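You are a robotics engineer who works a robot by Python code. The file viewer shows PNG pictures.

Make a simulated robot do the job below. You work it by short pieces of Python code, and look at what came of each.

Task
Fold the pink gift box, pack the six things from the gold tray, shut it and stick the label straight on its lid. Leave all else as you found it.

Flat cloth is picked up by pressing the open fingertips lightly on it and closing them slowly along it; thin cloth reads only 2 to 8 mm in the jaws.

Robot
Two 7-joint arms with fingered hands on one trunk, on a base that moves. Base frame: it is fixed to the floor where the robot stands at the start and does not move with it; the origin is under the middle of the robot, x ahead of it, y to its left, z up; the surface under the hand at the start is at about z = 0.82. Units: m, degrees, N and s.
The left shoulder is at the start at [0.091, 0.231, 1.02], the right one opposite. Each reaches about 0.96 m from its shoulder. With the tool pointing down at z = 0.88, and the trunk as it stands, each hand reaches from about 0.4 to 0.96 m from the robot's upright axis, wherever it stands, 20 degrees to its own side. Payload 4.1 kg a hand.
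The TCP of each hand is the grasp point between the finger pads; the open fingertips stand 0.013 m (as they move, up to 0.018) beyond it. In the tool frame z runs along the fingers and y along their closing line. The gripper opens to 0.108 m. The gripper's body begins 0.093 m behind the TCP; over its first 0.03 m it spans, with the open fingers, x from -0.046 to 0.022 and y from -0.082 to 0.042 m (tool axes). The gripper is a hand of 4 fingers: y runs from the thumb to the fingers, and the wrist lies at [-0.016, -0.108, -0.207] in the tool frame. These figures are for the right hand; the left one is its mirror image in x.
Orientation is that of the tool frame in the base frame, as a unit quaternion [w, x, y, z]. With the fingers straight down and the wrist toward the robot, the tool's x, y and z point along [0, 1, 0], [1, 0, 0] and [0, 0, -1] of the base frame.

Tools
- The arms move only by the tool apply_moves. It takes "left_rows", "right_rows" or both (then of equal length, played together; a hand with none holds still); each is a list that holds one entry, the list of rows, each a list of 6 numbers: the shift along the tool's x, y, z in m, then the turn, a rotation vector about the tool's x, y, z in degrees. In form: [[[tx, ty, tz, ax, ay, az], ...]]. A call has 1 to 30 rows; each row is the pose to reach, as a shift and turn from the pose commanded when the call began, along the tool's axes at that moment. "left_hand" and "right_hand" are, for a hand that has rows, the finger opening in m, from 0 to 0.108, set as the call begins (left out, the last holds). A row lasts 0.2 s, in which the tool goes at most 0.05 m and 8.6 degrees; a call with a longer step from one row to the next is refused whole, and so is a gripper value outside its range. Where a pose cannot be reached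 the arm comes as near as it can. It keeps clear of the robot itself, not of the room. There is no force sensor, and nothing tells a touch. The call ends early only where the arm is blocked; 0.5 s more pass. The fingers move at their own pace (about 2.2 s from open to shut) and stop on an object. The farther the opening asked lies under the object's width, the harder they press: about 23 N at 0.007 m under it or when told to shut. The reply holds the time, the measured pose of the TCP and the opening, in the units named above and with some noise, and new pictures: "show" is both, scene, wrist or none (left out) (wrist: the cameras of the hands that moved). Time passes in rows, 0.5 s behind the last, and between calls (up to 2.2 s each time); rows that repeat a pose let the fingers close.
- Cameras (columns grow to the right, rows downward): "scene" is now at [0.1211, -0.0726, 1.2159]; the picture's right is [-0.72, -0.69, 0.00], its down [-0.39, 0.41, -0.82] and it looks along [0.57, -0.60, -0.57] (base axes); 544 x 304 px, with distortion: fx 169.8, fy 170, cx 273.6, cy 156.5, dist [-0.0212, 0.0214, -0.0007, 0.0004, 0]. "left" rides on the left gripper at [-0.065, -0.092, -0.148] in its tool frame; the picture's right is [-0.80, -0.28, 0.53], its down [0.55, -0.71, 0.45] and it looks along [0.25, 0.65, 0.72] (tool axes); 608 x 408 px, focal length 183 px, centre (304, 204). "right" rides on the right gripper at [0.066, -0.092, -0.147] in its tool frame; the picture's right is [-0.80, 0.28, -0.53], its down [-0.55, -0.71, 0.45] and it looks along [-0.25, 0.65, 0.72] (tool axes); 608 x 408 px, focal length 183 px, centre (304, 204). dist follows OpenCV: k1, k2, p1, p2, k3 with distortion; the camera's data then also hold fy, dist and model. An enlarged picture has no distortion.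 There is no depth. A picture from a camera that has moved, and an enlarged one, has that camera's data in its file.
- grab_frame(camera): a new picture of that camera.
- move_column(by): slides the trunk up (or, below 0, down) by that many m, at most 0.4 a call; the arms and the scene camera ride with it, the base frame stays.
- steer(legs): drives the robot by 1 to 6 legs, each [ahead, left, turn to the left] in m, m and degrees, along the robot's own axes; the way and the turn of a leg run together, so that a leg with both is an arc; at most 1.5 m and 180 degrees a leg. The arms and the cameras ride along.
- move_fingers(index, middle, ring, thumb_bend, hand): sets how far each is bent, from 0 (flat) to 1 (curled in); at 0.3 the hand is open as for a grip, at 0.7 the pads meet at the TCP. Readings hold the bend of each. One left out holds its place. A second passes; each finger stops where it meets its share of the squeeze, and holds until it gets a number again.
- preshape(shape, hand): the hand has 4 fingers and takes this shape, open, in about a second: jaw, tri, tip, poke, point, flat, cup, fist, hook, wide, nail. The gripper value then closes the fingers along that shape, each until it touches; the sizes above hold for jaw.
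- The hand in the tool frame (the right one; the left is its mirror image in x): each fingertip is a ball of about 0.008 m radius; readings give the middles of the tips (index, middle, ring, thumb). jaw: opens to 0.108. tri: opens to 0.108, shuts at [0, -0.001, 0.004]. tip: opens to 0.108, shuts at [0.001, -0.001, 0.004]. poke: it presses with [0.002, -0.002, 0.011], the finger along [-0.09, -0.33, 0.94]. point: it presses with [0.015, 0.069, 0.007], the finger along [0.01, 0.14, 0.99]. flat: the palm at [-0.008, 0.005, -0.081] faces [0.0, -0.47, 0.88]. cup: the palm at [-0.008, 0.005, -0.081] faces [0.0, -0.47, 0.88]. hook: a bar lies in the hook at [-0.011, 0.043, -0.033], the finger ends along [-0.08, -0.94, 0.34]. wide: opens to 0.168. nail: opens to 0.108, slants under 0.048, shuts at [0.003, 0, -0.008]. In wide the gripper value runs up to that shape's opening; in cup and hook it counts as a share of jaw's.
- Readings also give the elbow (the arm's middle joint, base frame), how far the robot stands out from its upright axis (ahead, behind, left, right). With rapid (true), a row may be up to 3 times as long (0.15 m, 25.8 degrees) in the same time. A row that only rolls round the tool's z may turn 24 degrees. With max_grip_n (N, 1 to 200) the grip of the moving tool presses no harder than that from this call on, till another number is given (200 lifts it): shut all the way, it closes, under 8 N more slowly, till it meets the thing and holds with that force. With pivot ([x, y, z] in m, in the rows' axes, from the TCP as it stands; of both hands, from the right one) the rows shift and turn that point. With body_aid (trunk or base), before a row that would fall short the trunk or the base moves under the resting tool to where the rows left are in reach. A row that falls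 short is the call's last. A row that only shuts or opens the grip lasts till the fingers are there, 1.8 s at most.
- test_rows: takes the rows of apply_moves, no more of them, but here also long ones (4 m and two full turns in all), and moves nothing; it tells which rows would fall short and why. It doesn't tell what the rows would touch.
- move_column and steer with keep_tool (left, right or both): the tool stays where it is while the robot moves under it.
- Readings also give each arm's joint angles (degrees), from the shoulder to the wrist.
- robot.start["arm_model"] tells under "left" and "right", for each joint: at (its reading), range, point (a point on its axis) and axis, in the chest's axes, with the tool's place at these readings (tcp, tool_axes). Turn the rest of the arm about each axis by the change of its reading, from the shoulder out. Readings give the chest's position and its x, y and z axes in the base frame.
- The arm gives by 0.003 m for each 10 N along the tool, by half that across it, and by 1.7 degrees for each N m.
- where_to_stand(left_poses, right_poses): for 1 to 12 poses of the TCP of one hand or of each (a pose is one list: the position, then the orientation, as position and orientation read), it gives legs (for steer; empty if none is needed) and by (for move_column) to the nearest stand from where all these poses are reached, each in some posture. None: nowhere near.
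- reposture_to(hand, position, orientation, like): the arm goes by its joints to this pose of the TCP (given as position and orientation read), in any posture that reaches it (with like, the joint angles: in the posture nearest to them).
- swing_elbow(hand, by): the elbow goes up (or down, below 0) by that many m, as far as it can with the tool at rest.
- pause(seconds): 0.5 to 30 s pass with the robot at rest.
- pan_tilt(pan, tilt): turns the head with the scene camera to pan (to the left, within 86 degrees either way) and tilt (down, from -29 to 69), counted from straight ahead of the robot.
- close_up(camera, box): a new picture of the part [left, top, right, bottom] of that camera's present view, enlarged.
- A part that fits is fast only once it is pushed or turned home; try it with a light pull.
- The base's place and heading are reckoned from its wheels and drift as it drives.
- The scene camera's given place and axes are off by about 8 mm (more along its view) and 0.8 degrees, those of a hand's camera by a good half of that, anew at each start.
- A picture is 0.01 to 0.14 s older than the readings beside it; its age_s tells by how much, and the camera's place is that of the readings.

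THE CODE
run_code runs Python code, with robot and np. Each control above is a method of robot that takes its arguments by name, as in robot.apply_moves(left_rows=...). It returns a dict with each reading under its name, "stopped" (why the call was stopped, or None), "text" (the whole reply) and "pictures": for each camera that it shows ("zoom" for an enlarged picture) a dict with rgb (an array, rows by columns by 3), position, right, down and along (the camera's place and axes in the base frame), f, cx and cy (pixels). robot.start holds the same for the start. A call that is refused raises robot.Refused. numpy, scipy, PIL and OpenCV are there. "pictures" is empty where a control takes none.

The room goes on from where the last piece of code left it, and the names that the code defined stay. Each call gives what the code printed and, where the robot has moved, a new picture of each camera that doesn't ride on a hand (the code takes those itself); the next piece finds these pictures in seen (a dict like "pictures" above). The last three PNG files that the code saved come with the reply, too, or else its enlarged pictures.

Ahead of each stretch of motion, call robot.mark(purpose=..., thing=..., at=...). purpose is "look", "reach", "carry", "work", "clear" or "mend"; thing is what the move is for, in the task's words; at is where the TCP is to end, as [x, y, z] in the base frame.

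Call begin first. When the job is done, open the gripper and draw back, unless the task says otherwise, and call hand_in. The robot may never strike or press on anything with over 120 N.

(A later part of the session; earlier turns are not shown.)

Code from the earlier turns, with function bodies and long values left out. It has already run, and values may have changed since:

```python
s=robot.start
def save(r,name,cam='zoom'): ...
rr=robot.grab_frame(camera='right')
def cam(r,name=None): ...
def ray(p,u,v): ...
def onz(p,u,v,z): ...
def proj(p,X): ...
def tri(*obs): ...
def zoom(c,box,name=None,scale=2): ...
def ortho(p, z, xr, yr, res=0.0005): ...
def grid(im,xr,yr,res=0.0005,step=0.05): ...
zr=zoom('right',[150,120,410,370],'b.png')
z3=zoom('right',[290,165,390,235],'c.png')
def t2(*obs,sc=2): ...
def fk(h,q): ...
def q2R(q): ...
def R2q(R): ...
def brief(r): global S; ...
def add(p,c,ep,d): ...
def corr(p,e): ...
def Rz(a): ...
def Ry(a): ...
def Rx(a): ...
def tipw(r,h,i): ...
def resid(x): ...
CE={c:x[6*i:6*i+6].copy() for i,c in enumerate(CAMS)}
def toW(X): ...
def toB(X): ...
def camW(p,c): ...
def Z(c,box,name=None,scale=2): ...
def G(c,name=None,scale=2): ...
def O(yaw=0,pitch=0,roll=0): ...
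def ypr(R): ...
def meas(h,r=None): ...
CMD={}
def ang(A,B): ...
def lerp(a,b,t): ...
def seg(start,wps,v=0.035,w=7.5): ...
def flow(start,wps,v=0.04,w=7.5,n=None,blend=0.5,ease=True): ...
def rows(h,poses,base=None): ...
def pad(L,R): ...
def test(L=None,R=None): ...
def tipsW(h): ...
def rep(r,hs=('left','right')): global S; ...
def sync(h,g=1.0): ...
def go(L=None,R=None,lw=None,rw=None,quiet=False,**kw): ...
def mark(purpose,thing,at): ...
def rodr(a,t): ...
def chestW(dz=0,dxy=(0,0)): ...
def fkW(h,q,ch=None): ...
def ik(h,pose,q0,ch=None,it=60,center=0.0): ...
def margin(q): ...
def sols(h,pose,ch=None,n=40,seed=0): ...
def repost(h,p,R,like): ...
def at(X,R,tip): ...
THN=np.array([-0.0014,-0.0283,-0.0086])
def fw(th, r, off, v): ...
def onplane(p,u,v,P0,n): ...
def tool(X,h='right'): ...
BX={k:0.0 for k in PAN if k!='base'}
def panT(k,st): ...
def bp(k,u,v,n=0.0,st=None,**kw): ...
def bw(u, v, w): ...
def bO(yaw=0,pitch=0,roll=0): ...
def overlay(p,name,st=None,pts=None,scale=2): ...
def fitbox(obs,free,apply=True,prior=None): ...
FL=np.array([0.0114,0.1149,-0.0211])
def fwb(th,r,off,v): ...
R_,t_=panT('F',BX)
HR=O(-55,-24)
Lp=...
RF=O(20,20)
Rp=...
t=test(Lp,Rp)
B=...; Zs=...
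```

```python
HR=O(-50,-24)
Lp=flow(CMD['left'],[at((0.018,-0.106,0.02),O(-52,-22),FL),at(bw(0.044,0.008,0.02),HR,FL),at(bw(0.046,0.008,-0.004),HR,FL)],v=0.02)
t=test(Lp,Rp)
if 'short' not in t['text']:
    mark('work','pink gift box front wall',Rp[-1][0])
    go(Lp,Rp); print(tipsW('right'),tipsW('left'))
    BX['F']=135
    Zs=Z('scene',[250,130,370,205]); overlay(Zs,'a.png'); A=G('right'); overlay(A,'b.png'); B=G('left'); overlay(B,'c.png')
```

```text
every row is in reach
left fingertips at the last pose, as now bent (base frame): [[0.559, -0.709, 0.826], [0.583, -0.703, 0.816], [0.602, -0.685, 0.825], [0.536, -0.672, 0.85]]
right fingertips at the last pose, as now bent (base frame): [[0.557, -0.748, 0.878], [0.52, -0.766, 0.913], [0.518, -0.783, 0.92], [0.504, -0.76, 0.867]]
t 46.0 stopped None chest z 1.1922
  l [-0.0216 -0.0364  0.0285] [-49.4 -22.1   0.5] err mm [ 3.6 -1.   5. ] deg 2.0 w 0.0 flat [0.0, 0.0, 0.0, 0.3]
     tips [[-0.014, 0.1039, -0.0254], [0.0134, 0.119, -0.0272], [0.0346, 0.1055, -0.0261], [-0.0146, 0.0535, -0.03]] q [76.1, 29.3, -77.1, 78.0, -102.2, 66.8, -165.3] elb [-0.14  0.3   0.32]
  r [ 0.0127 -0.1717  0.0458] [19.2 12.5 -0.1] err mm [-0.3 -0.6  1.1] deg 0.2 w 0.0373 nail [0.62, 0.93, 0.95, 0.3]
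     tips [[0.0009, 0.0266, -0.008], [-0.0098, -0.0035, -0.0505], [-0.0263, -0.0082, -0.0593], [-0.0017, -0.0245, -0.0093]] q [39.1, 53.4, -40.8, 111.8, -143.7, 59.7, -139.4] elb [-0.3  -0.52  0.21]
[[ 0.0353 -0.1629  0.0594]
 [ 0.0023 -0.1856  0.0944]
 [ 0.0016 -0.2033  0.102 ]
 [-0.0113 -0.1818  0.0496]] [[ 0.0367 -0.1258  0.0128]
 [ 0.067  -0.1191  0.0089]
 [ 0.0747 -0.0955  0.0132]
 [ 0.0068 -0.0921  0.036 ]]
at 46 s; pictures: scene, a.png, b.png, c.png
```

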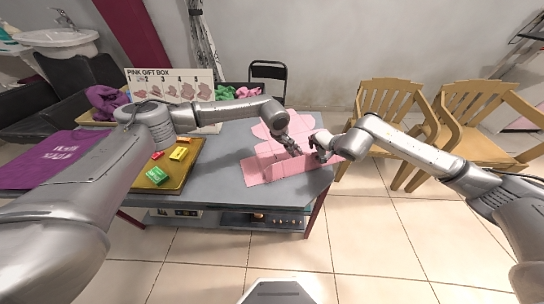

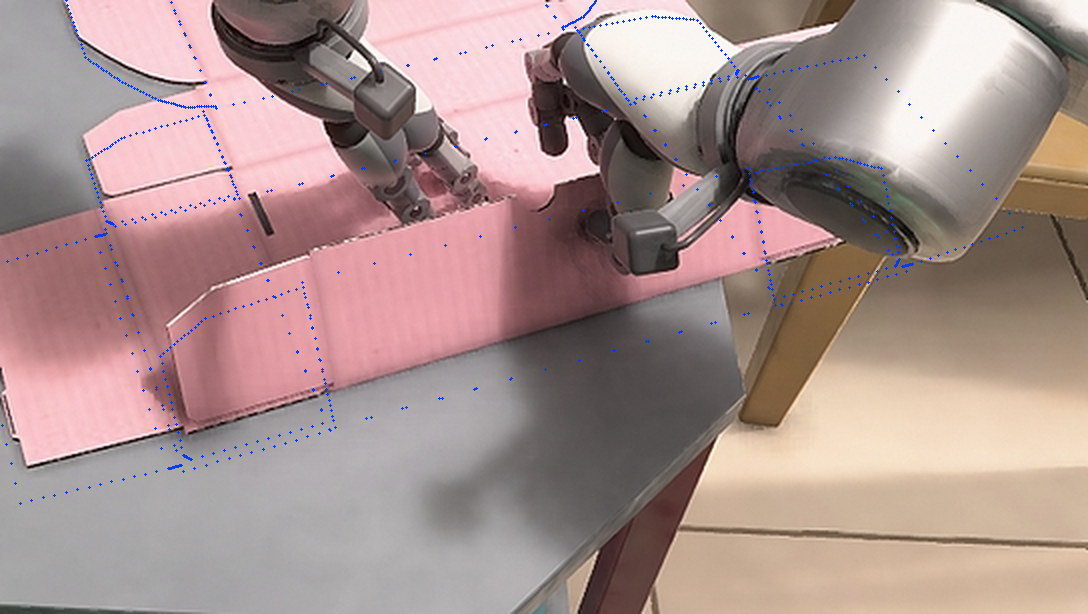

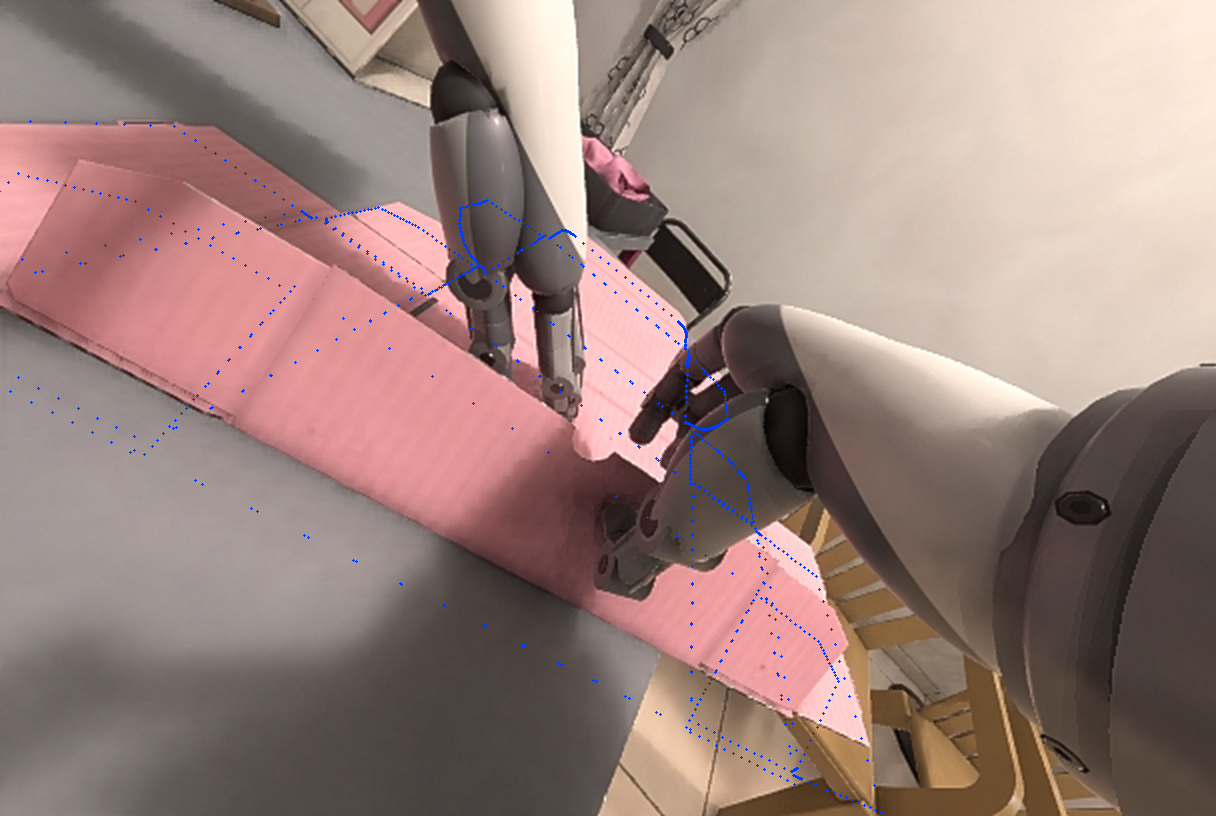

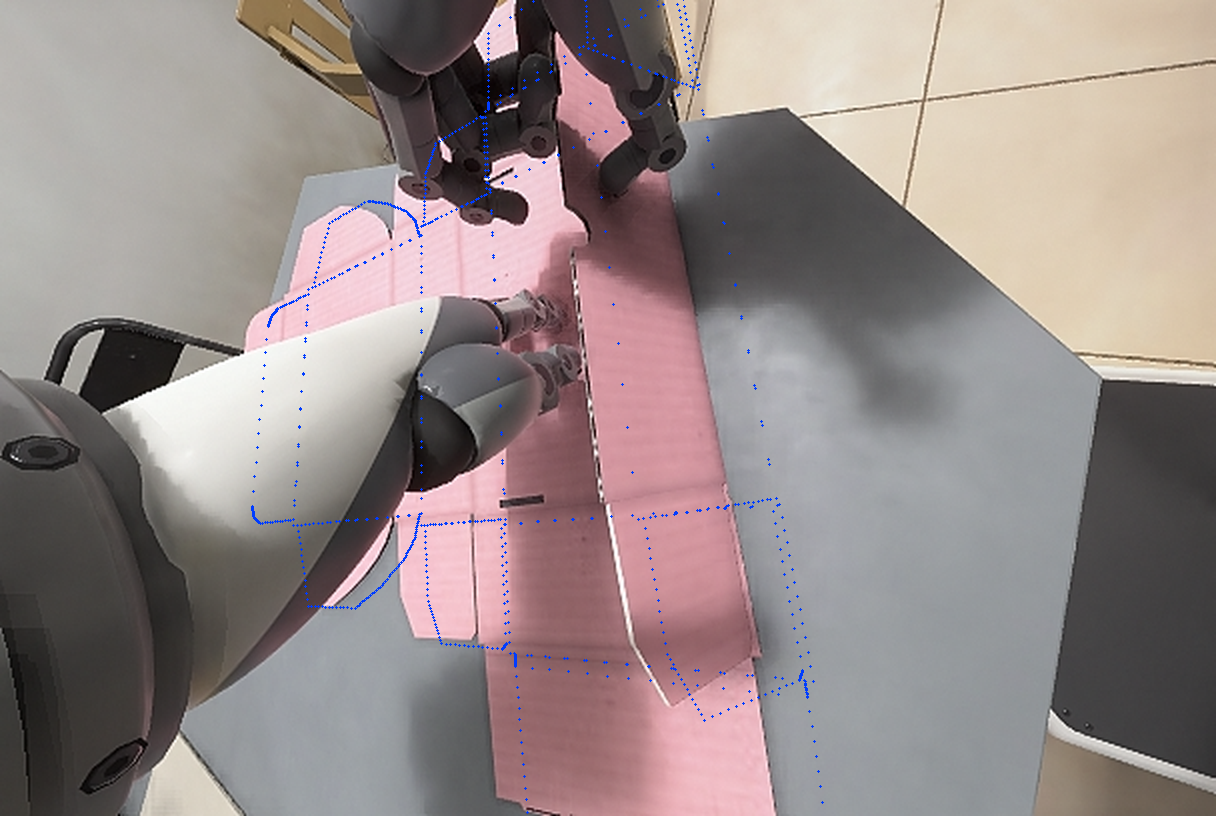

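```python
st=fitbox([(Zs,'eBL',.135,.196,83,135),(Zs,'eFL',-.135,.196,168,328),(Zs,'F',-.1525,.121,309,250),(Zs,'base',.0589,.1175,252,194),(Zs,'base',.026,.1175,270,234),(Zs,'iL',-.0736,.2755,28,464),(Zs,'sL',-.0805,.198,186,432),
 (A,'eFL',-.135,.196,79,160),(A,'F',-.1525,.121,333,265),(A,'iR',-.0736,-.2755,868,745),(B,'base',.0589,.1175,500,503),(B,'base',.026,.1175,543,499),(B,'iL',.0736,.2755,498,796),(B,'eFL',-.135,.196,671,705),(B,'sL',-.0805,.198,760,657)],['x','y','yaw','F','rx','ry','z'])
R_,t_=panT('F',BX); tw=R_.T@(tipsW('right')[3]-t_); print('thumb in wall frame',tw)
```

```text
{'x': np.float64(0.0411), 'y': np.float64(-0.1344), 'yaw': np.float64(18.6), 'F': np.float64(120.2), 'rx': np.float64(0.0), 'ry': np.float64(-0.1), 'z': np.float64(0.002)} res mm [0.3 1.2 1.  1.3 0.7 0.4 0.6 0.6 0.8 0.3 2.1 1.5 0.5 1.  0.7]
thumb in wall frame [-0.1282 -0.0283 -0.0112]
at 46 s; pictures: none, as the robot has not moved
```

```python
BX.update(rx=0,ry=0,z=0.002)
Rp=[at(fwb(a,r_,0.011,-0.029),O(19,p_),THN) for a,r_,p_ in[(114,.050,14),(102,.052,16),(88,.054,18),(74,.056,20),(62,.058,22),(55,.058,23)]]
mark('clear','pink gift box front wall',Rp[-1][0])
go(None,Rp); print(tipsW('right'),tipsW('left'))
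BX['F']=70
Zs=Z('scene',[250,130,370,205]); overlay(Zs,'a.png'); B=G('left'); overlay(B,'c.png')
```

```text
t 47.8 stopped None chest z 1.1898
  l [-0.0216 -0.0375  0.0293] [-49.8 -21.2   0.5] err mm [ 3.6 -2.1  5.8] deg 2.9 w 0.0 flat [0.0, 0.01, 0.0, 0.3]
     tips [[-0.014, 0.1039, -0.0254], [0.009, 0.1144, -0.0204], [0.0346, 0.1055, -0.0261], [-0.0146, 0.0535, -0.03]] q [76.1, 29.7, -76.8, 78.7, -102.3, 66.2, -165.3] elb [-0.15  0.3   0.32]
  r [-0.0368 -0.1899  0.047 ] [19.3 23.   0. ] err mm [ 0.9 -0.1  0.7] deg 0.3 w 0.0397 nail [0.62, 0.93, 0.95, 0.3]
     tips [[0.0009, 0.0266, -0.008], [-0.0098, -0.0035, -0.0505], [-0.0263, -0.0082, -0.0593], [-0.0003, -0.028, -0.0091]] q [26.1, 58.2, -35.4, 125.4, -157.4, 53.9, -131.6] elb [-0.37 -0.56  0.19]
[[-0.017  -0.182   0.0648]
 [-0.0553 -0.2067  0.0921]
 [-0.0572 -0.2249  0.0983]
 [-0.0644 -0.1998  0.0444]] [[ 0.0362 -0.1275  0.0154]
 [ 0.059  -0.1187  0.0071]
 [ 0.0744 -0.0975  0.0158]
 [ 0.0063 -0.0934  0.0378]]
at 48 s; pictures: scene, a.png, c.png
```

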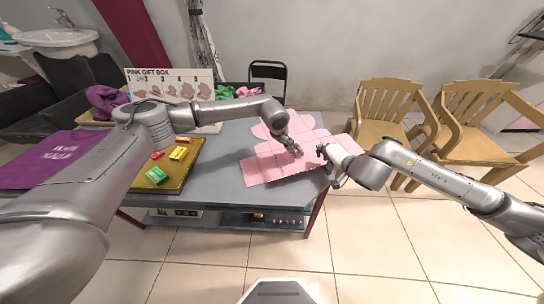

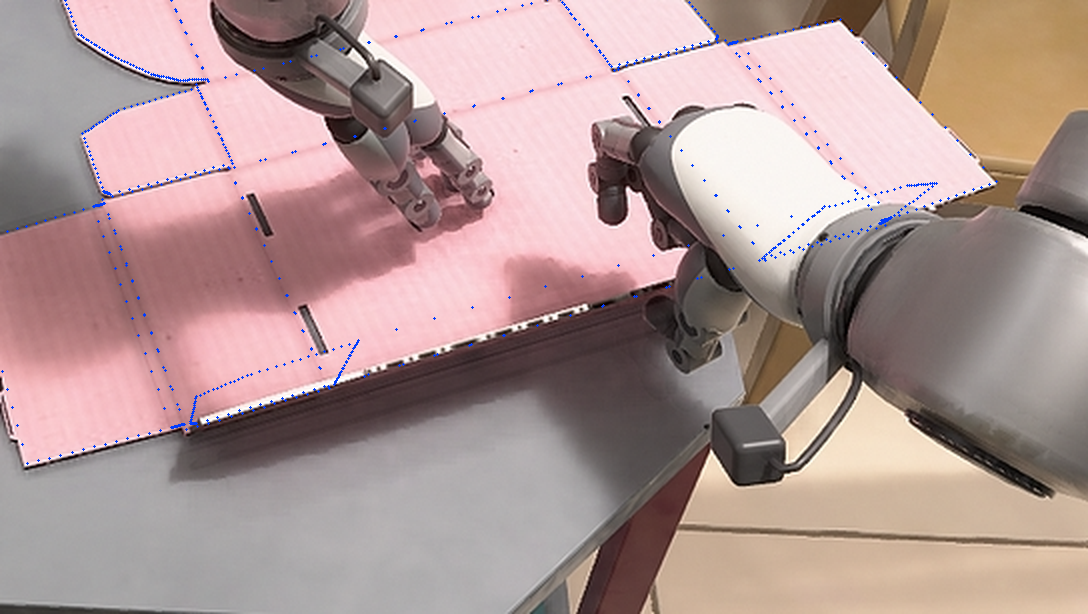

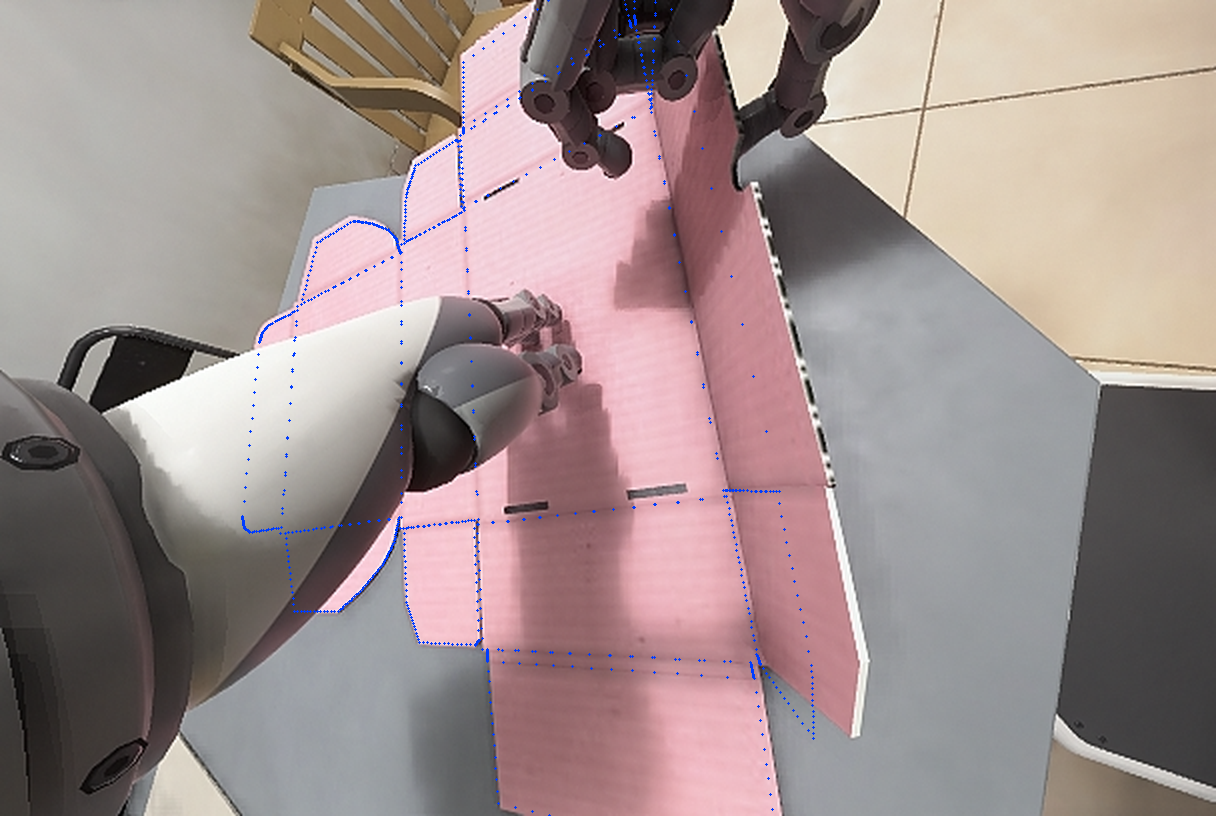

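```python
st=fitbox([(Zs,'eFL',-.135,.196,200,420),(B,'eFL',-.135,.196,853,736),(B,'F',-.1525,.121,829,485)],['F'])
R_,t_=panT('F',BX); print('thumb in wall frame',R_.T@(tipsW('right')[3]-t_))
A2=Z('right',[260,210,370,310],'b.png'); C2=Z('scene',[310,158,345,180],'a.png')
```

```text
{'F': np.float64(57.9)} res mm [1.6 1.2 0.6]
thumb in wall frame [-0.1374 -0.0284 -0.0125]
at 48 s; pictures: b.png, a.png
```

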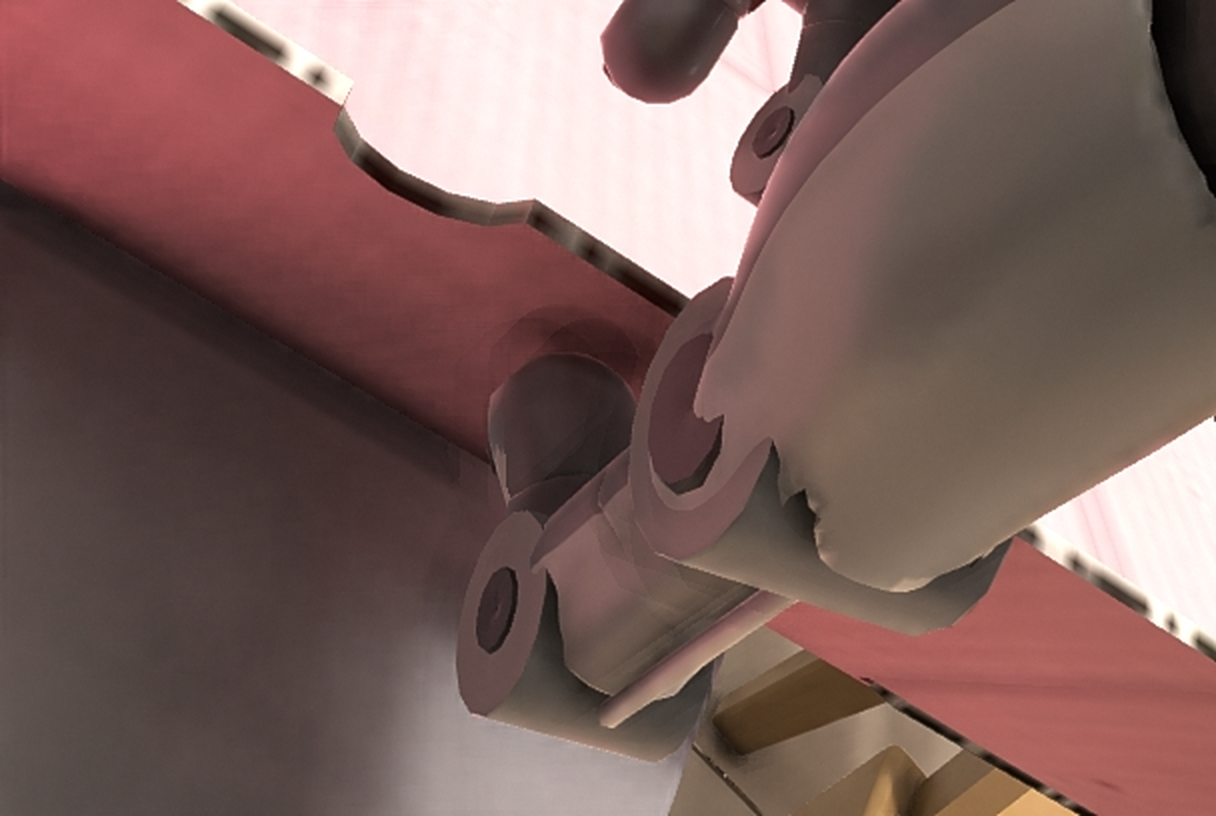

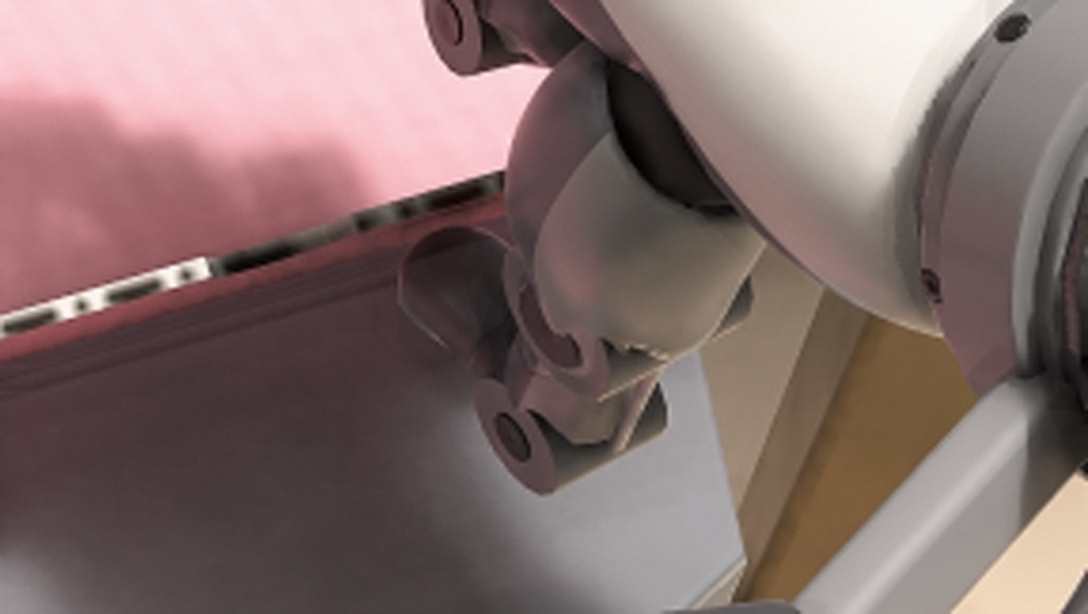

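```python
mark('reach','pink gift box front wall',fwb(57,0.055,0.001,-0.03))
r=robot.preshape(shape='jaw',hand='right'); rep(r,('right',))
RP=bO(0,31)
Rp=flow(CMD['right'],[(fwb(57,0.055,0.001,-0.03),RP)],v=0.012); Rp+=[Rp[-1]]
go(None,Rp,rw=0.0)
Zs=Z('scene',[250,130,370,205]); overlay(Zs,'a.png'); B=G('left'); overlay(B,'c.png')
```

```text
t 48.6 stopped None chest z 1.1897
  r [-0.0372 -0.1899  0.0472] [19.2 22.9 -0. ] err mm [ 0.5 -0.1  0.9] deg 0.2 w 0.0977 jaw [0.31, 0.36, 0.34, 0.34]
     tips [[0.0085, 0.0605, 0.0044], [-0.0103, 0.0527, 0.0039], [-0.0275, 0.057, 0.0013], [-0.0071, -0.0596, 0.0021]] q [26.1, 58.2, -35.4, 125.5, -157.3, 54.0, -131.6] elb [-0.37 -0.56  0.19]
t 50.1 stopped None chest z 1.1908
  l [-0.023  -0.0388  0.03  ] [-50.3 -21.3   0.3] err mm [ 2.2 -3.5  6.5] deg 2.7 w 0.0 flat [0.0, 0.0, 0.0, 0.3]
     tips [[-0.014, 0.1039, -0.0254], [0.0118, 0.1146, -0.0207], [0.0346, 0.1055, -0.0261], [-0.0146, 0.0535, -0.03]] q [76.0, 29.6, -76.8, 78.5, -102.1, 66.1, -165.9] elb [-0.15  0.3   0.32]
  r [-0.0536 -0.1995  0.0484] [18.7 30.7 -0.3] err mm [ 0.3 -1.5  0.8] deg 0.5 w 0.0679 jaw [0.46, 0.44, 0.43, 0.45]
     tips [[0.0092, 0.0408, 0.0044], [-0.0098, 0.0429, 0.0042], [-0.0265, 0.0449, 0.0006], [-0.0042, -0.041, 0.0035]] q [11.6, 52.7, -23.7, 128.9, -164.1, 48.1, -138.8] elb [-0.44 -0.55  0.14]
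at 51 s; pictures: scene, a.png, c.png
```

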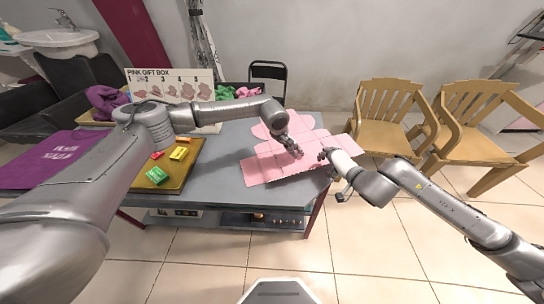

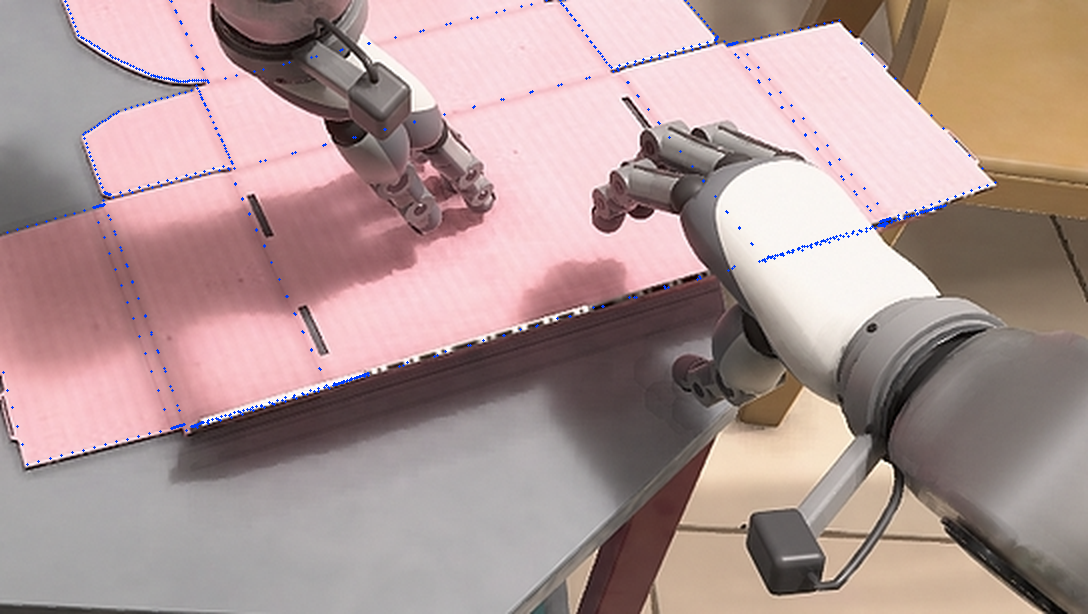

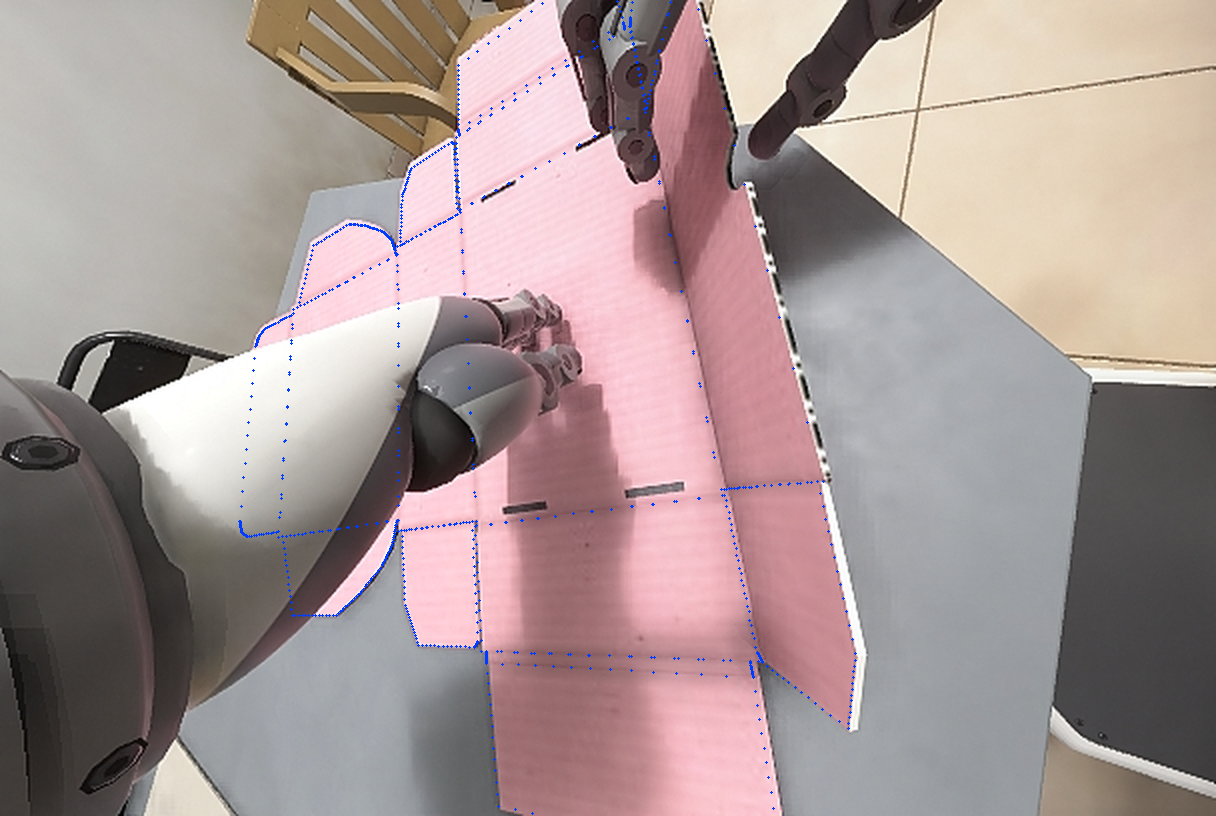

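```python
def relpose(h):
    Rb=Rz(BX['yaw']); p,R=CMD[h]; return Rb.T@(p-[BX['x'],BX['y'],0]),Rb.T@R
def place(rel,x,y,yaw): return (Rz(yaw)@rel[0]+[x,y,0],Rz(yaw)@rel[1])
rel=relpose('right'); tg=(0.0,-0.146,-4.0)
Rp=[CMD['right']]*2+flow(CMD['right'],[place(rel,*tg)],v=0.015,w=4)
old=dict(BX); BX.update(x=tg[0],y=tg[1],yaw=tg[2])
HR=O(-32,-8)
Lp=seg(CMD['left'],[at((0.055,-0.115,0.03),O(-49,-22),FL)],v=0.02)
Lp+=flow(Lp[-1],[at(bw(0.012,0.0,0.035),HR,FL)],n=len(Rp)-len(Lp))
t=test(Lp,Rp)
if 'short' not in t['text']:
    mark('carry','pink gift box',Rp[-1][0])
    go(Lp,Rp)
    Zs=Z('scene',[240,110,390,215]); overlay(Zs,'a.png'); B=G('left'); overlay(B,'c.png')
else: BX.update(old)
```

```text
right hand would fall short: row 5, 6, 7, 8, 9 (row 5: joint 5, 7 at its end (1 is at the shoulder); short by 0.006 m and 2.0 degrees; another posture of the arm reaches the last pose; with body_aid the robot looks for a place from which the rows are in reach)
left fingertips at the last pose, as now bent (base frame): [[0.512, -0.739, 0.862], [0.534, -0.727, 0.855], [0.545, -0.705, 0.862], [0.474, -0.708, 0.873]]
right fingertips at the last pose, as now bent (base frame): [[0.418, -0.723, 0.865], [0.413, -0.741, 0.866], [0.409, -0.758, 0.869], [0.4, -0.728, 0.858]]
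at 52 s; pictures: scene
```

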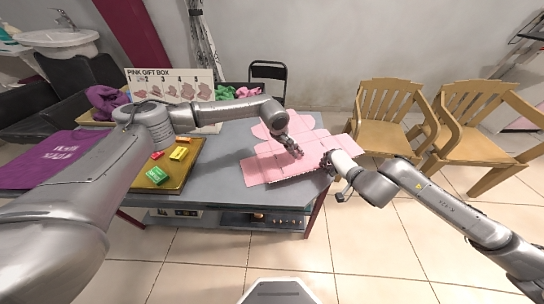

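```python
def family(h,pose,q0,ch=None,n=14,step=12):
    """self-motion from q0, both ways"""
    ch=ch or chestW(); q,e,pts=ik(h,pose,q0,ch,it=150)
    if e>2e-3: print('   no ik',np.round(q),round(e,4)); return []
    out=[(q,pts[3])]
    for sg in(1,-1):
        qq=q.copy(); prev=None
        for i in range(n):
            p,R,pts,axs=fkW(h,qq,ch); J=np.vstack([np.cross(axs,p-pts).T,0.25*axs.T]); nv=np.linalg.svd(J)[2][-1]
            nv=nv*(sg if prev is None else np.sign(nv@prev)); prev=nv
            q2=qq+nv*step*2
            if margin(q2)<0: break
            qq,e,pts=ik(h,pose,q2,ch)
            if e>2e-3: break
            out=out+[(qq,pts[3])] if sg==1 else [(qq,pts[3])]+out
    return out
def showf(h,pose,q0,nm='',ch=None):
    print(nm); F=family(h,pose,q0,ch)
    for q,el in F: print('   ',np.round(q),'m',round(margin(q)),'elb',np.round(el,2))
    return F
q0=S['right_joint angles']
showf('right',CMD['right'],q0,'now')
showf('right',place(rel,*tg),[80,40,-100,135,-150,85,-60],'target')
old=dict(BX); BX.update(x=tg[0],y=tg[1],yaw=tg[2])
RING=np.array([-0.0282,0.045,0.0])
def lidpose(th,r,v,rho,tilt=0,head=0,tip=RING,off=0.009):
    X=bp('B',0.0795+r,v,-off,B=th)
    return at(X,Rz(BX['yaw'])@Ry(-rho)@Rz(-head)@O(-90,-90+tilt),tip)
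q=[80,40,-100,100,-100,85,-20]
for th,rho,tilt,head in[(0,0,20,20),(30,15,15,15),(60,35,10,10),(90,60,10,10),(130,90,10,10)]:
    F=showf('right',lidpose(th,0.10,-0.10,rho,tilt,head),q,'lid %d'%th)
    if F: q=max(F,key=lambda f:margin(f[0]))[0]
BX.update(old)
```

```text
now
    [   4.   41.  -13.  128. -157.   49. -157.] m 7 elb [-0.48 -0.5   0.08]
    [  10.   51.  -22.  129. -164.   48. -140.] m 0 elb [-0.45 -0.54  0.13]
target
    [  97.   27. -128.  137. -164.  109.  -27.] m 0 elb [-0.13 -0.27  0.43]
    [ 104.   15. -137.  136. -157.  105.  -11.] m 7 elb [-0.14 -0.19  0.45]
    [ 110.    3. -145.  134. -150.  100.    4.] m 2 elb [-0.16 -0.11  0.46]
lid 0
    [  83.   45. -134.   49.    8.   45.  -99.] m 13 elb [-0.17 -0.42  0.37]
    [  78.   46. -120.   45.   -8.   48.  -91.] m 27 elb [-0.18 -0.43  0.35]
    [  72.   47. -105.   41.  -24.   51.  -85.] m 39 elb [-0.18 -0.43  0.33]
    [ 68.  46. -89.  38. -40.  56. -81.] m 36 elb [-0.19 -0.44  0.3 ]
    [ 63.  44. -73.  36. -56.  60. -77.] m 34 elb [-0.2  -0.43  0.28]
    [ 59.  42. -56.  34. -71.  65. -76.] m 32 elb [-0.2  -0.43  0.26]
    [ 56.  38. -39.  34. -87.  70. -75.] m 32 elb [-0.2  -0.42  0.24]
    [  54.   35.  -22.   34. -103.   76.  -75.] m 32 elb [-0.2  -0.41  0.22]
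    [  52.   30.   -6.   35. -118.   81.  -77.] m 33 elb [-0.2  -0.39  0.21]
    [  51.   25.   11.   37. -134.   86.  -79.] m 29 elb [-0.2  -0.37  0.2 ]
    [  52.   20.   27.   39. -150.   90.  -83.] m 14 elb [-0.2  -0.35  0.18]
lid 30
    [  92.   54. -140.   76.   38.   28. -140.] m 7 elb [-0.19 -0.45  0.45]
    [  87.   57. -130.   73.   22.   27. -128.] m 17 elb [-0.2  -0.47  0.42]
    [  81.   59. -120.   69.    5.   29. -117.] m 27 elb [-0.21 -0.49  0.4 ]
    [  75.   59. -108.   66.  -11.   32. -106.] m 39 elb [-0.22 -0.5   0.37]
    [ 69.  59. -95.  63. -27.  36. -97.] m 52 elb [-0.23 -0.5   0.35]
    [ 63.  58. -80.  60. -42.  41. -90.] m 58 elb [-0.24 -0.5   0.32]
    [ 56.  55. -65.  58. -57.  47. -84.] m 56 elb [-0.24 -0.5   0.29]
    [ 51.  51. -49.  56. -71.  54. -81.] m 54 elb [-0.25 -0.49  0.25]
    [ 46.  46. -32.  56. -85.  62. -79.] m 53 elb [-0.25 -0.48  0.22]
    [ 43.  40. -16.  55. -99.  70. -79.] m 45 elb [-0.25 -0.45  0.19]
    [  42.   32.   -1.   56. -113.   78.  -81.] m 37 elb [-0.25 -0.42  0.16]
    [  42.   25.   15.   58. -127.   86.  -85.] m 29 elb [-0.25 -0.38  0.14]
    [  44.   17.   30.   60. -141.   92.  -91.] m 23 elb [-0.24 -0.34  0.13]
    [  47.   10.   44.   63. -156.   98.  -98.] m 8 elb [-0.23 -0.3   0.14]
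lid 60
    [  70.   71. -101.   93.   23.   12. -161.] m 11 elb [-0.28 -0.55  0.38]
    [  65.   71.  -95.   89.    6.   14. -147.] m 25 elb [-0.29 -0.56  0.37]
    [  60.   70.  -87.   86.  -10.   17. -133.] m 39 elb [-0.29 -0.56  0.35]
    [  55.   68.  -77.   82.  -26.   21. -120.] m 52 elb [-0.3  -0.56  0.32]
    [  49.   66.  -65.   79.  -42.   26. -109.] m 63 elb [-0.3  -0.56  0.3 ]
    [  43.   62.  -52.   77.  -56.   32. -101.] m 67 elb [-0.31 -0.55  0.26]
    [ 37.  57. -37.  76. -70.  41. -95.] m 68 elb [-0.32 -0.54  0.22]
    [ 33.  50. -22.  75. -83.  50. -92.] m 65 elb [-0.32 -0.51  0.18]
    [ 30.  41.  -8.  75. -96.  61. -92.] m 54 elb [-0.32 -0.48  0.14]
    [  30.   31.    7.   75. -108.   72.  -95.] m 43 elb [-0.31 -0.43  0.11]
    [  31.   21.   20.   76. -120.   82.  -99.] m 33 elb [-0.3  -0.38  0.09]
    [  35.   12.   34.   78. -132.   91. -105.] m 24 elb [-0.29 -0.32  0.08]
    [  40.    4.   48.   80. -145.   99. -113.] m 16 elb [-0.27 -0.27  0.09]
    [  46.   -3.   62.   83. -157.  105. -122.] m 7 elb [-0.24 -0.22  0.11]
lid 90
    [  24.   65.  -46.  100.  -22.    5. -157.] m 15 elb [-0.4  -0.58  0.22]
    [  23.   63.  -41.   97.  -39.    9. -142.] m 30 elb [-0.4  -0.58  0.21]
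    [  20.   60.  -34.   94.  -55.   15. -128.] m 44 elb [-0.4  -0.57  0.19]
    [  17.   54.  -24.   93.  -70.   23. -118.] m 51 elb [-0.41 -0.55  0.16]
    [  15.   46.  -12.   92.  -83.   34. -113.] m 52 elb [-0.41 -0.52  0.12]
    [  14.   35.    1.   92.  -94.   46. -113.] m 52 elb [-0.41 -0.47  0.07]
    [  15.   23.   14.   92. -104.   59. -115.] m 46 elb [-0.4  -0.4   0.04]
    [  18.   12.   26.   93. -113.   72. -120.] m 35 elb [-0.38 -0.34  0.03]
    [  23.    2.   40.   94. -122.   83. -126.] m 25 elb [-0.36 -0.27  0.03]
    [  30.   -7.   54.   96. -132.   93. -134.] m 16 elb [-0.33 -0.21  0.05]
    [  39.  -13.   68.   98. -141.  102. -142.] m 10 elb [-0.3  -0.17  0.08]
    [  49.  -17.   84.  100. -151.  108. -152.] m 6 elb [-0.27 -0.13  0.11]
    [  59.  -18.   99.  102. -161.  113. -162.] m 2 elb [-0.24 -0.11  0.16]
lid 130
    [  -1.   15.    9.   94.  -71.   46. -171.] m 1 elb [-0.51 -0.36  0.  ]
    [   2.    5.   21.   94.  -83.   58. -168.] m 4 elb [-0.49 -0.3  -0.01]
    [   7.   -5.   35.   94.  -93.   70. -168.] m 4 elb [-0.46 -0.24 -0.01]
    [  15.  -13.   49.   94. -102.   83. -169.] m 3 elb [-0.42 -0.19  0.01]
    [  23.  -18.   63.   95. -110.   93. -172.] m 0 elb [-0.39 -0.15  0.03]
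at 52 s; pictures: none, as the robot has not moved
```

```python
for tg,pt in[((0.005,-0.155,2.0),15),((0.005,-0.16,5.0),20),((0.005,-0.16,5.0),31),((0.01,-0.155,0.0),8)]:
    old=dict(BX); BX.update(x=tg[0],y=tg[1],yaw=tg[2])
    P=(fwb(88-pt,0.055,0.001,-0.03),bO(0,pt)); BX.update(old)
    print(tg,pt); test(None,flow(CMD['right'],[P],v=0.015,w=4))
```

```text
(0.005, -0.155, 2.0) 15
every row is in reach
right fingertips at the last pose, as now bent (base frame): [[0.435, -0.745, 0.87], [0.432, -0.764, 0.871], [0.43, -0.781, 0.874], [0.416, -0.752, 0.868]]
(0.005, -0.16, 5.0) 20
right hand would fall short: row 5, 6 (row 5: joint 5 at its end (1 is at the shoulder); short by 0.006 m and 3.0 degrees; another posture of the arm reaches the last pose; with body_aid the robot looks for a place from which the rows are in reach)
right fingertips at the last pose, as now bent (base frame): [[0.43, -0.755, 0.869], [0.429, -0.774, 0.87], [0.427, -0.791, 0.873], [0.412, -0.763, 0.865]]
(0.005, -0.16, 5.0) 31
right hand would fall short: row 4, 5 (row 4: joint 5, 7 at its end (1 is at the shoulder); short by 0.01 m and 3.0 degrees; another posture of the arm reaches the last pose; with body_aid the robot looks for a place from which the rows are in reach)
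right fingertips at the last pose, as now bent (base frame): [[0.422, -0.754, 0.865], [0.42, -0.773, 0.866], [0.418, -0.79, 0.869], [0.405, -0.762, 0.858]]
(0.01, -0.155, 0.0) 8
every row is in reach
right fingertips at the last pose, as now bent (base frame): [[0.445, -0.744, 0.871], [0.442, -0.763, 0.872], [0.44, -0.78, 0.875], [0.426, -0.75, 0.871]]
at 52 s; pictures: scene
```

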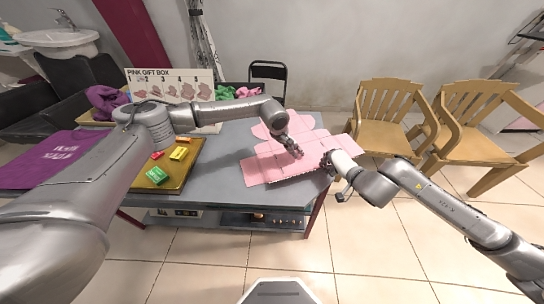

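```python
tg=(0.005,-0.152,1.5); old=dict(BX); BX.update(x=tg[0],y=tg[1],yaw=tg[2])
P=(fwb(74,0.055,0.001,-0.03),bO(0,14))
Rp=[CMD['right']]+flow(CMD['right'],[P],v=0.013,w=4)
HR=O(-28,-10)
Lp=seg(CMD['left'],[at((0.055,-0.115,0.03),O(-49,-22),FL)],v=0.04)
Lp+=flow(Lp[-1],[at(bw(0.02,0.025,0.045),O(-42,-18),FL)],n=len(Rp)-len(Lp))
t=test(Lp,Rp)
if 'short' not in t['text']:
    mark('carry','pink gift box',Rp[-1][0])
    go(Lp,Rp); BX['F']=70
    Zs=Z('scene',[240,110,390,215]); overlay(Zs,'a.png'); B=G('left'); overlay(B,'c.png')
else: BX.update(old)
```

```text
every row is in reach
left fingertips at the last pose, as now bent (base frame): [[0.526, -0.718, 0.874], [0.55, -0.709, 0.865], [0.565, -0.69, 0.873], [0.496, -0.682, 0.893]]
right fingertips at the last pose, as now bent (base frame): [[0.436, -0.742, 0.87], [0.433, -0.761, 0.871], [0.431, -0.777, 0.875], [0.417, -0.748, 0.868]]
t 55.5 stopped None chest z 1.1912
  l [-0.0697 -0.0563  0.0618] [-42.2 -18.1  -0.2] err mm [-0.4  1.1  1.4] deg 0.3 w 0.0 flat [0.0, 0.0, 0.0, 0.3]
     tips [[-0.014, 0.1039, -0.0254], [0.0128, 0.1149, -0.021], [0.0346, 0.1055, -0.0261], [-0.0146, 0.0535, -0.03]] q [78.4, 31.9, -76.3, 91.9, -107.6, 68.3, -144.8] elb [-0.14  0.31  0.34]
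  r [-0.0896 -0.1849  0.0535] [ 1.8 13.9 -0.3] err mm [ 0.2 -0.4 -1.1] deg 0.4 w 0.0 jaw [0.71, 0.71, 0.71, 0.67]
     tips [[0.0087, 0.0012, 0.0037], [-0.0095, 0.0019, 0.0043], [-0.0278, 0.0024, 0.001], [-0.0005, -0.0119, 0.003]] q [22.5, 44.8, -27.2, 135.8, -163.5, 89.0, -128.9] elb [-0.37 -0.5   0.13]
at 56 s; pictures: scene, a.png, c.png
```

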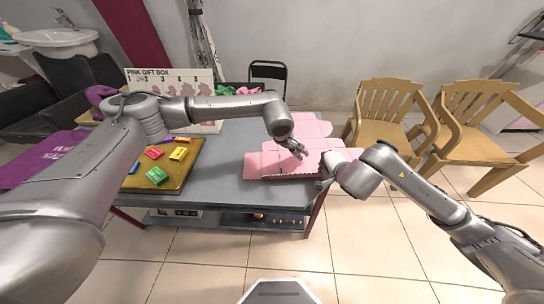

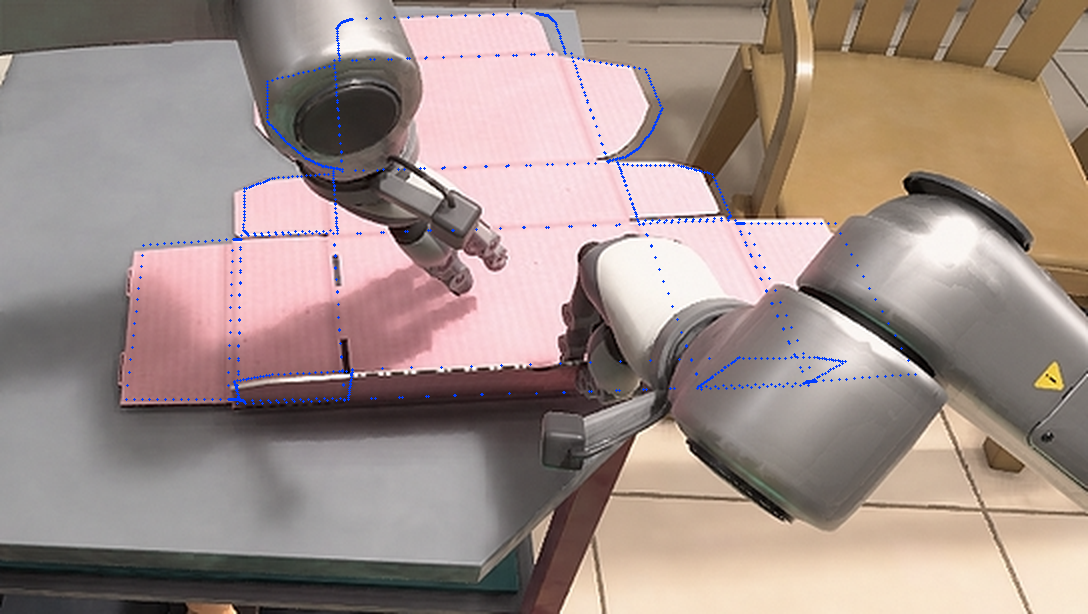

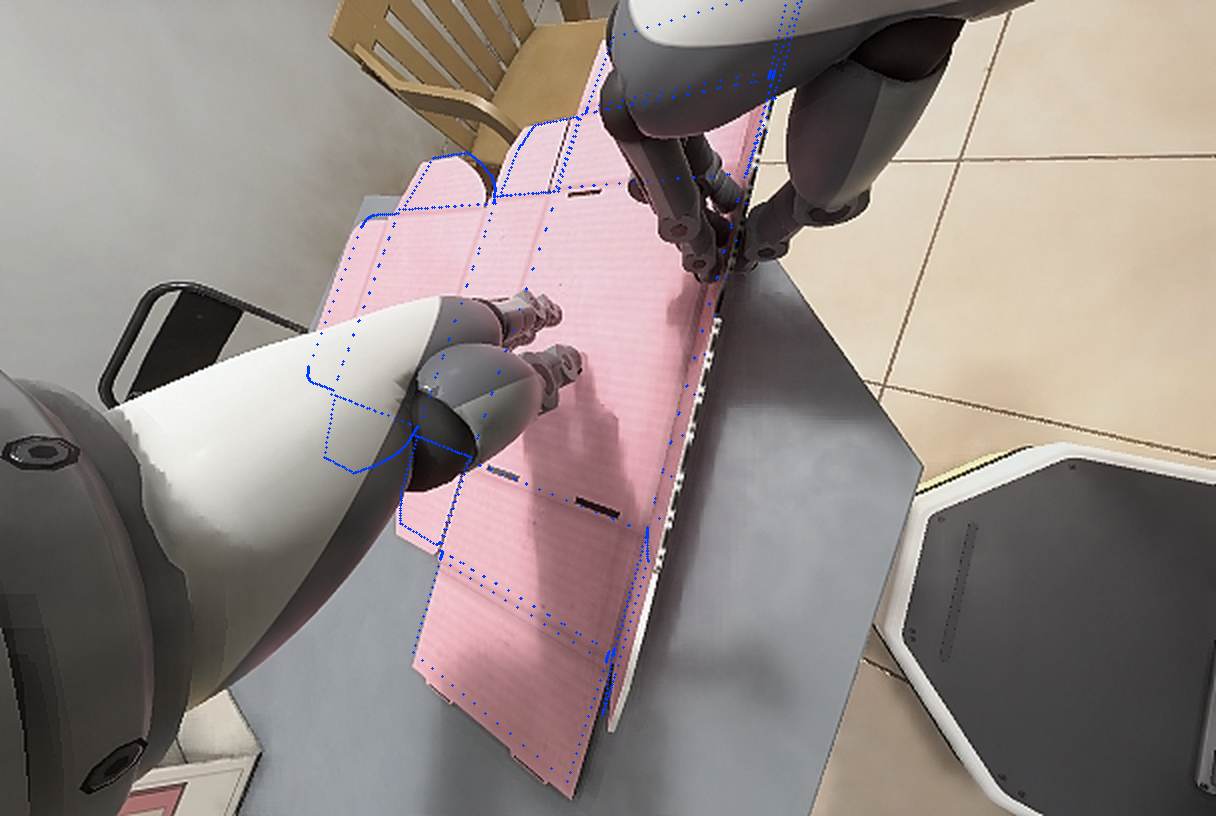

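```python
st=fitbox([(Zs,'iL',-.0736,.2755,121,404),(Zs,'iL',.0736,.2755,132,252),(Zs,'eBL',.135,.196,235,192),(Zs,'dR',.2796,-.177,633,67),(Zs,'iR',.0736,-.2755,823,220),(Zs,'base',.0589,.1175,336,258),(B,'iL',.0736,.2755,413,666),(B,'iL',-.0736,.2755,572,798),(B,'eFL',-.135,.196,608,728),(B,'base',.0589,-.1175,568,194)],['x','y','yaw','F'])
pR,RR=meas('right')
def jt(p,uv,x,h='right'):
    P,R=meas(h); return np.round(R.T@(onplane(p,*uv,P+R@[x,0,0],R[:,0])-P),3)
for nm,uv,x in[('iMCP',(622,110),.019),('iPIP',(680,229),.018),('iDIP',(699,264),.017),('tMCP',(822,213),.011),('tIP',(767,252),.009),('tbase',(895,50),.01),('palm',(790,85),.015),('back',(610,25),.015)]: print(nm,jt(B,uv,x))
# open jaw, from the right camera at the start
pc=corr(cam(rr,'right'),CE['right']); P0=np.array(s['right_position']);R00=q2R(s['right_orientation'])
def j0(p,uv,x): return np.round(R00.T@(onplane(p,*uv,P0+R00@[x,0,0],R00[:,0])-P0),3)
z3c=corr(z3,CE['right']); zrc=corr(zr,CE['right'])
print('open iPIP',j0(z3c,(494,172),.018),'iDIP',j0(z3c,(352,267),.017),'tIP',j0(zrc,(678,558),.002),'tMCP',j0(zrc,(754,470),.004),'iMCP',j0(zrc,(880,140),.018))
```

```text
{'x': np.float64(0.0046), 'y': np.float64(-0.1469), 'yaw': np.float64(2.7), 'F': np.float64(70.2)} res mm [1.5 2.1 0.3 0.4 1.3 2.6 1.5 1.5 0.3 5.3]
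iMCP [ 0.019  0.032 -0.096]
iPIP [ 0.018  0.017 -0.045]
iDIP [ 0.017  0.009 -0.019]
tMCP [ 0.011 -0.031 -0.054]
tIP [ 0.009 -0.019 -0.024]
tbase [ 0.01  -0.028 -0.105]
palm [ 0.015 -0.009 -0.101]
back [ 0.015  0.033 -0.113]
open iPIP [ 0.018  0.045 -0.041] iDIP [ 0.017  0.053 -0.016] tIP [ 0.002 -0.053 -0.018] tMCP [ 0.004 -0.038 -0.043] iMCP [ 0.018  0.027 -0.085]
at 56 s; pictures: none, as the robot has not moved
```

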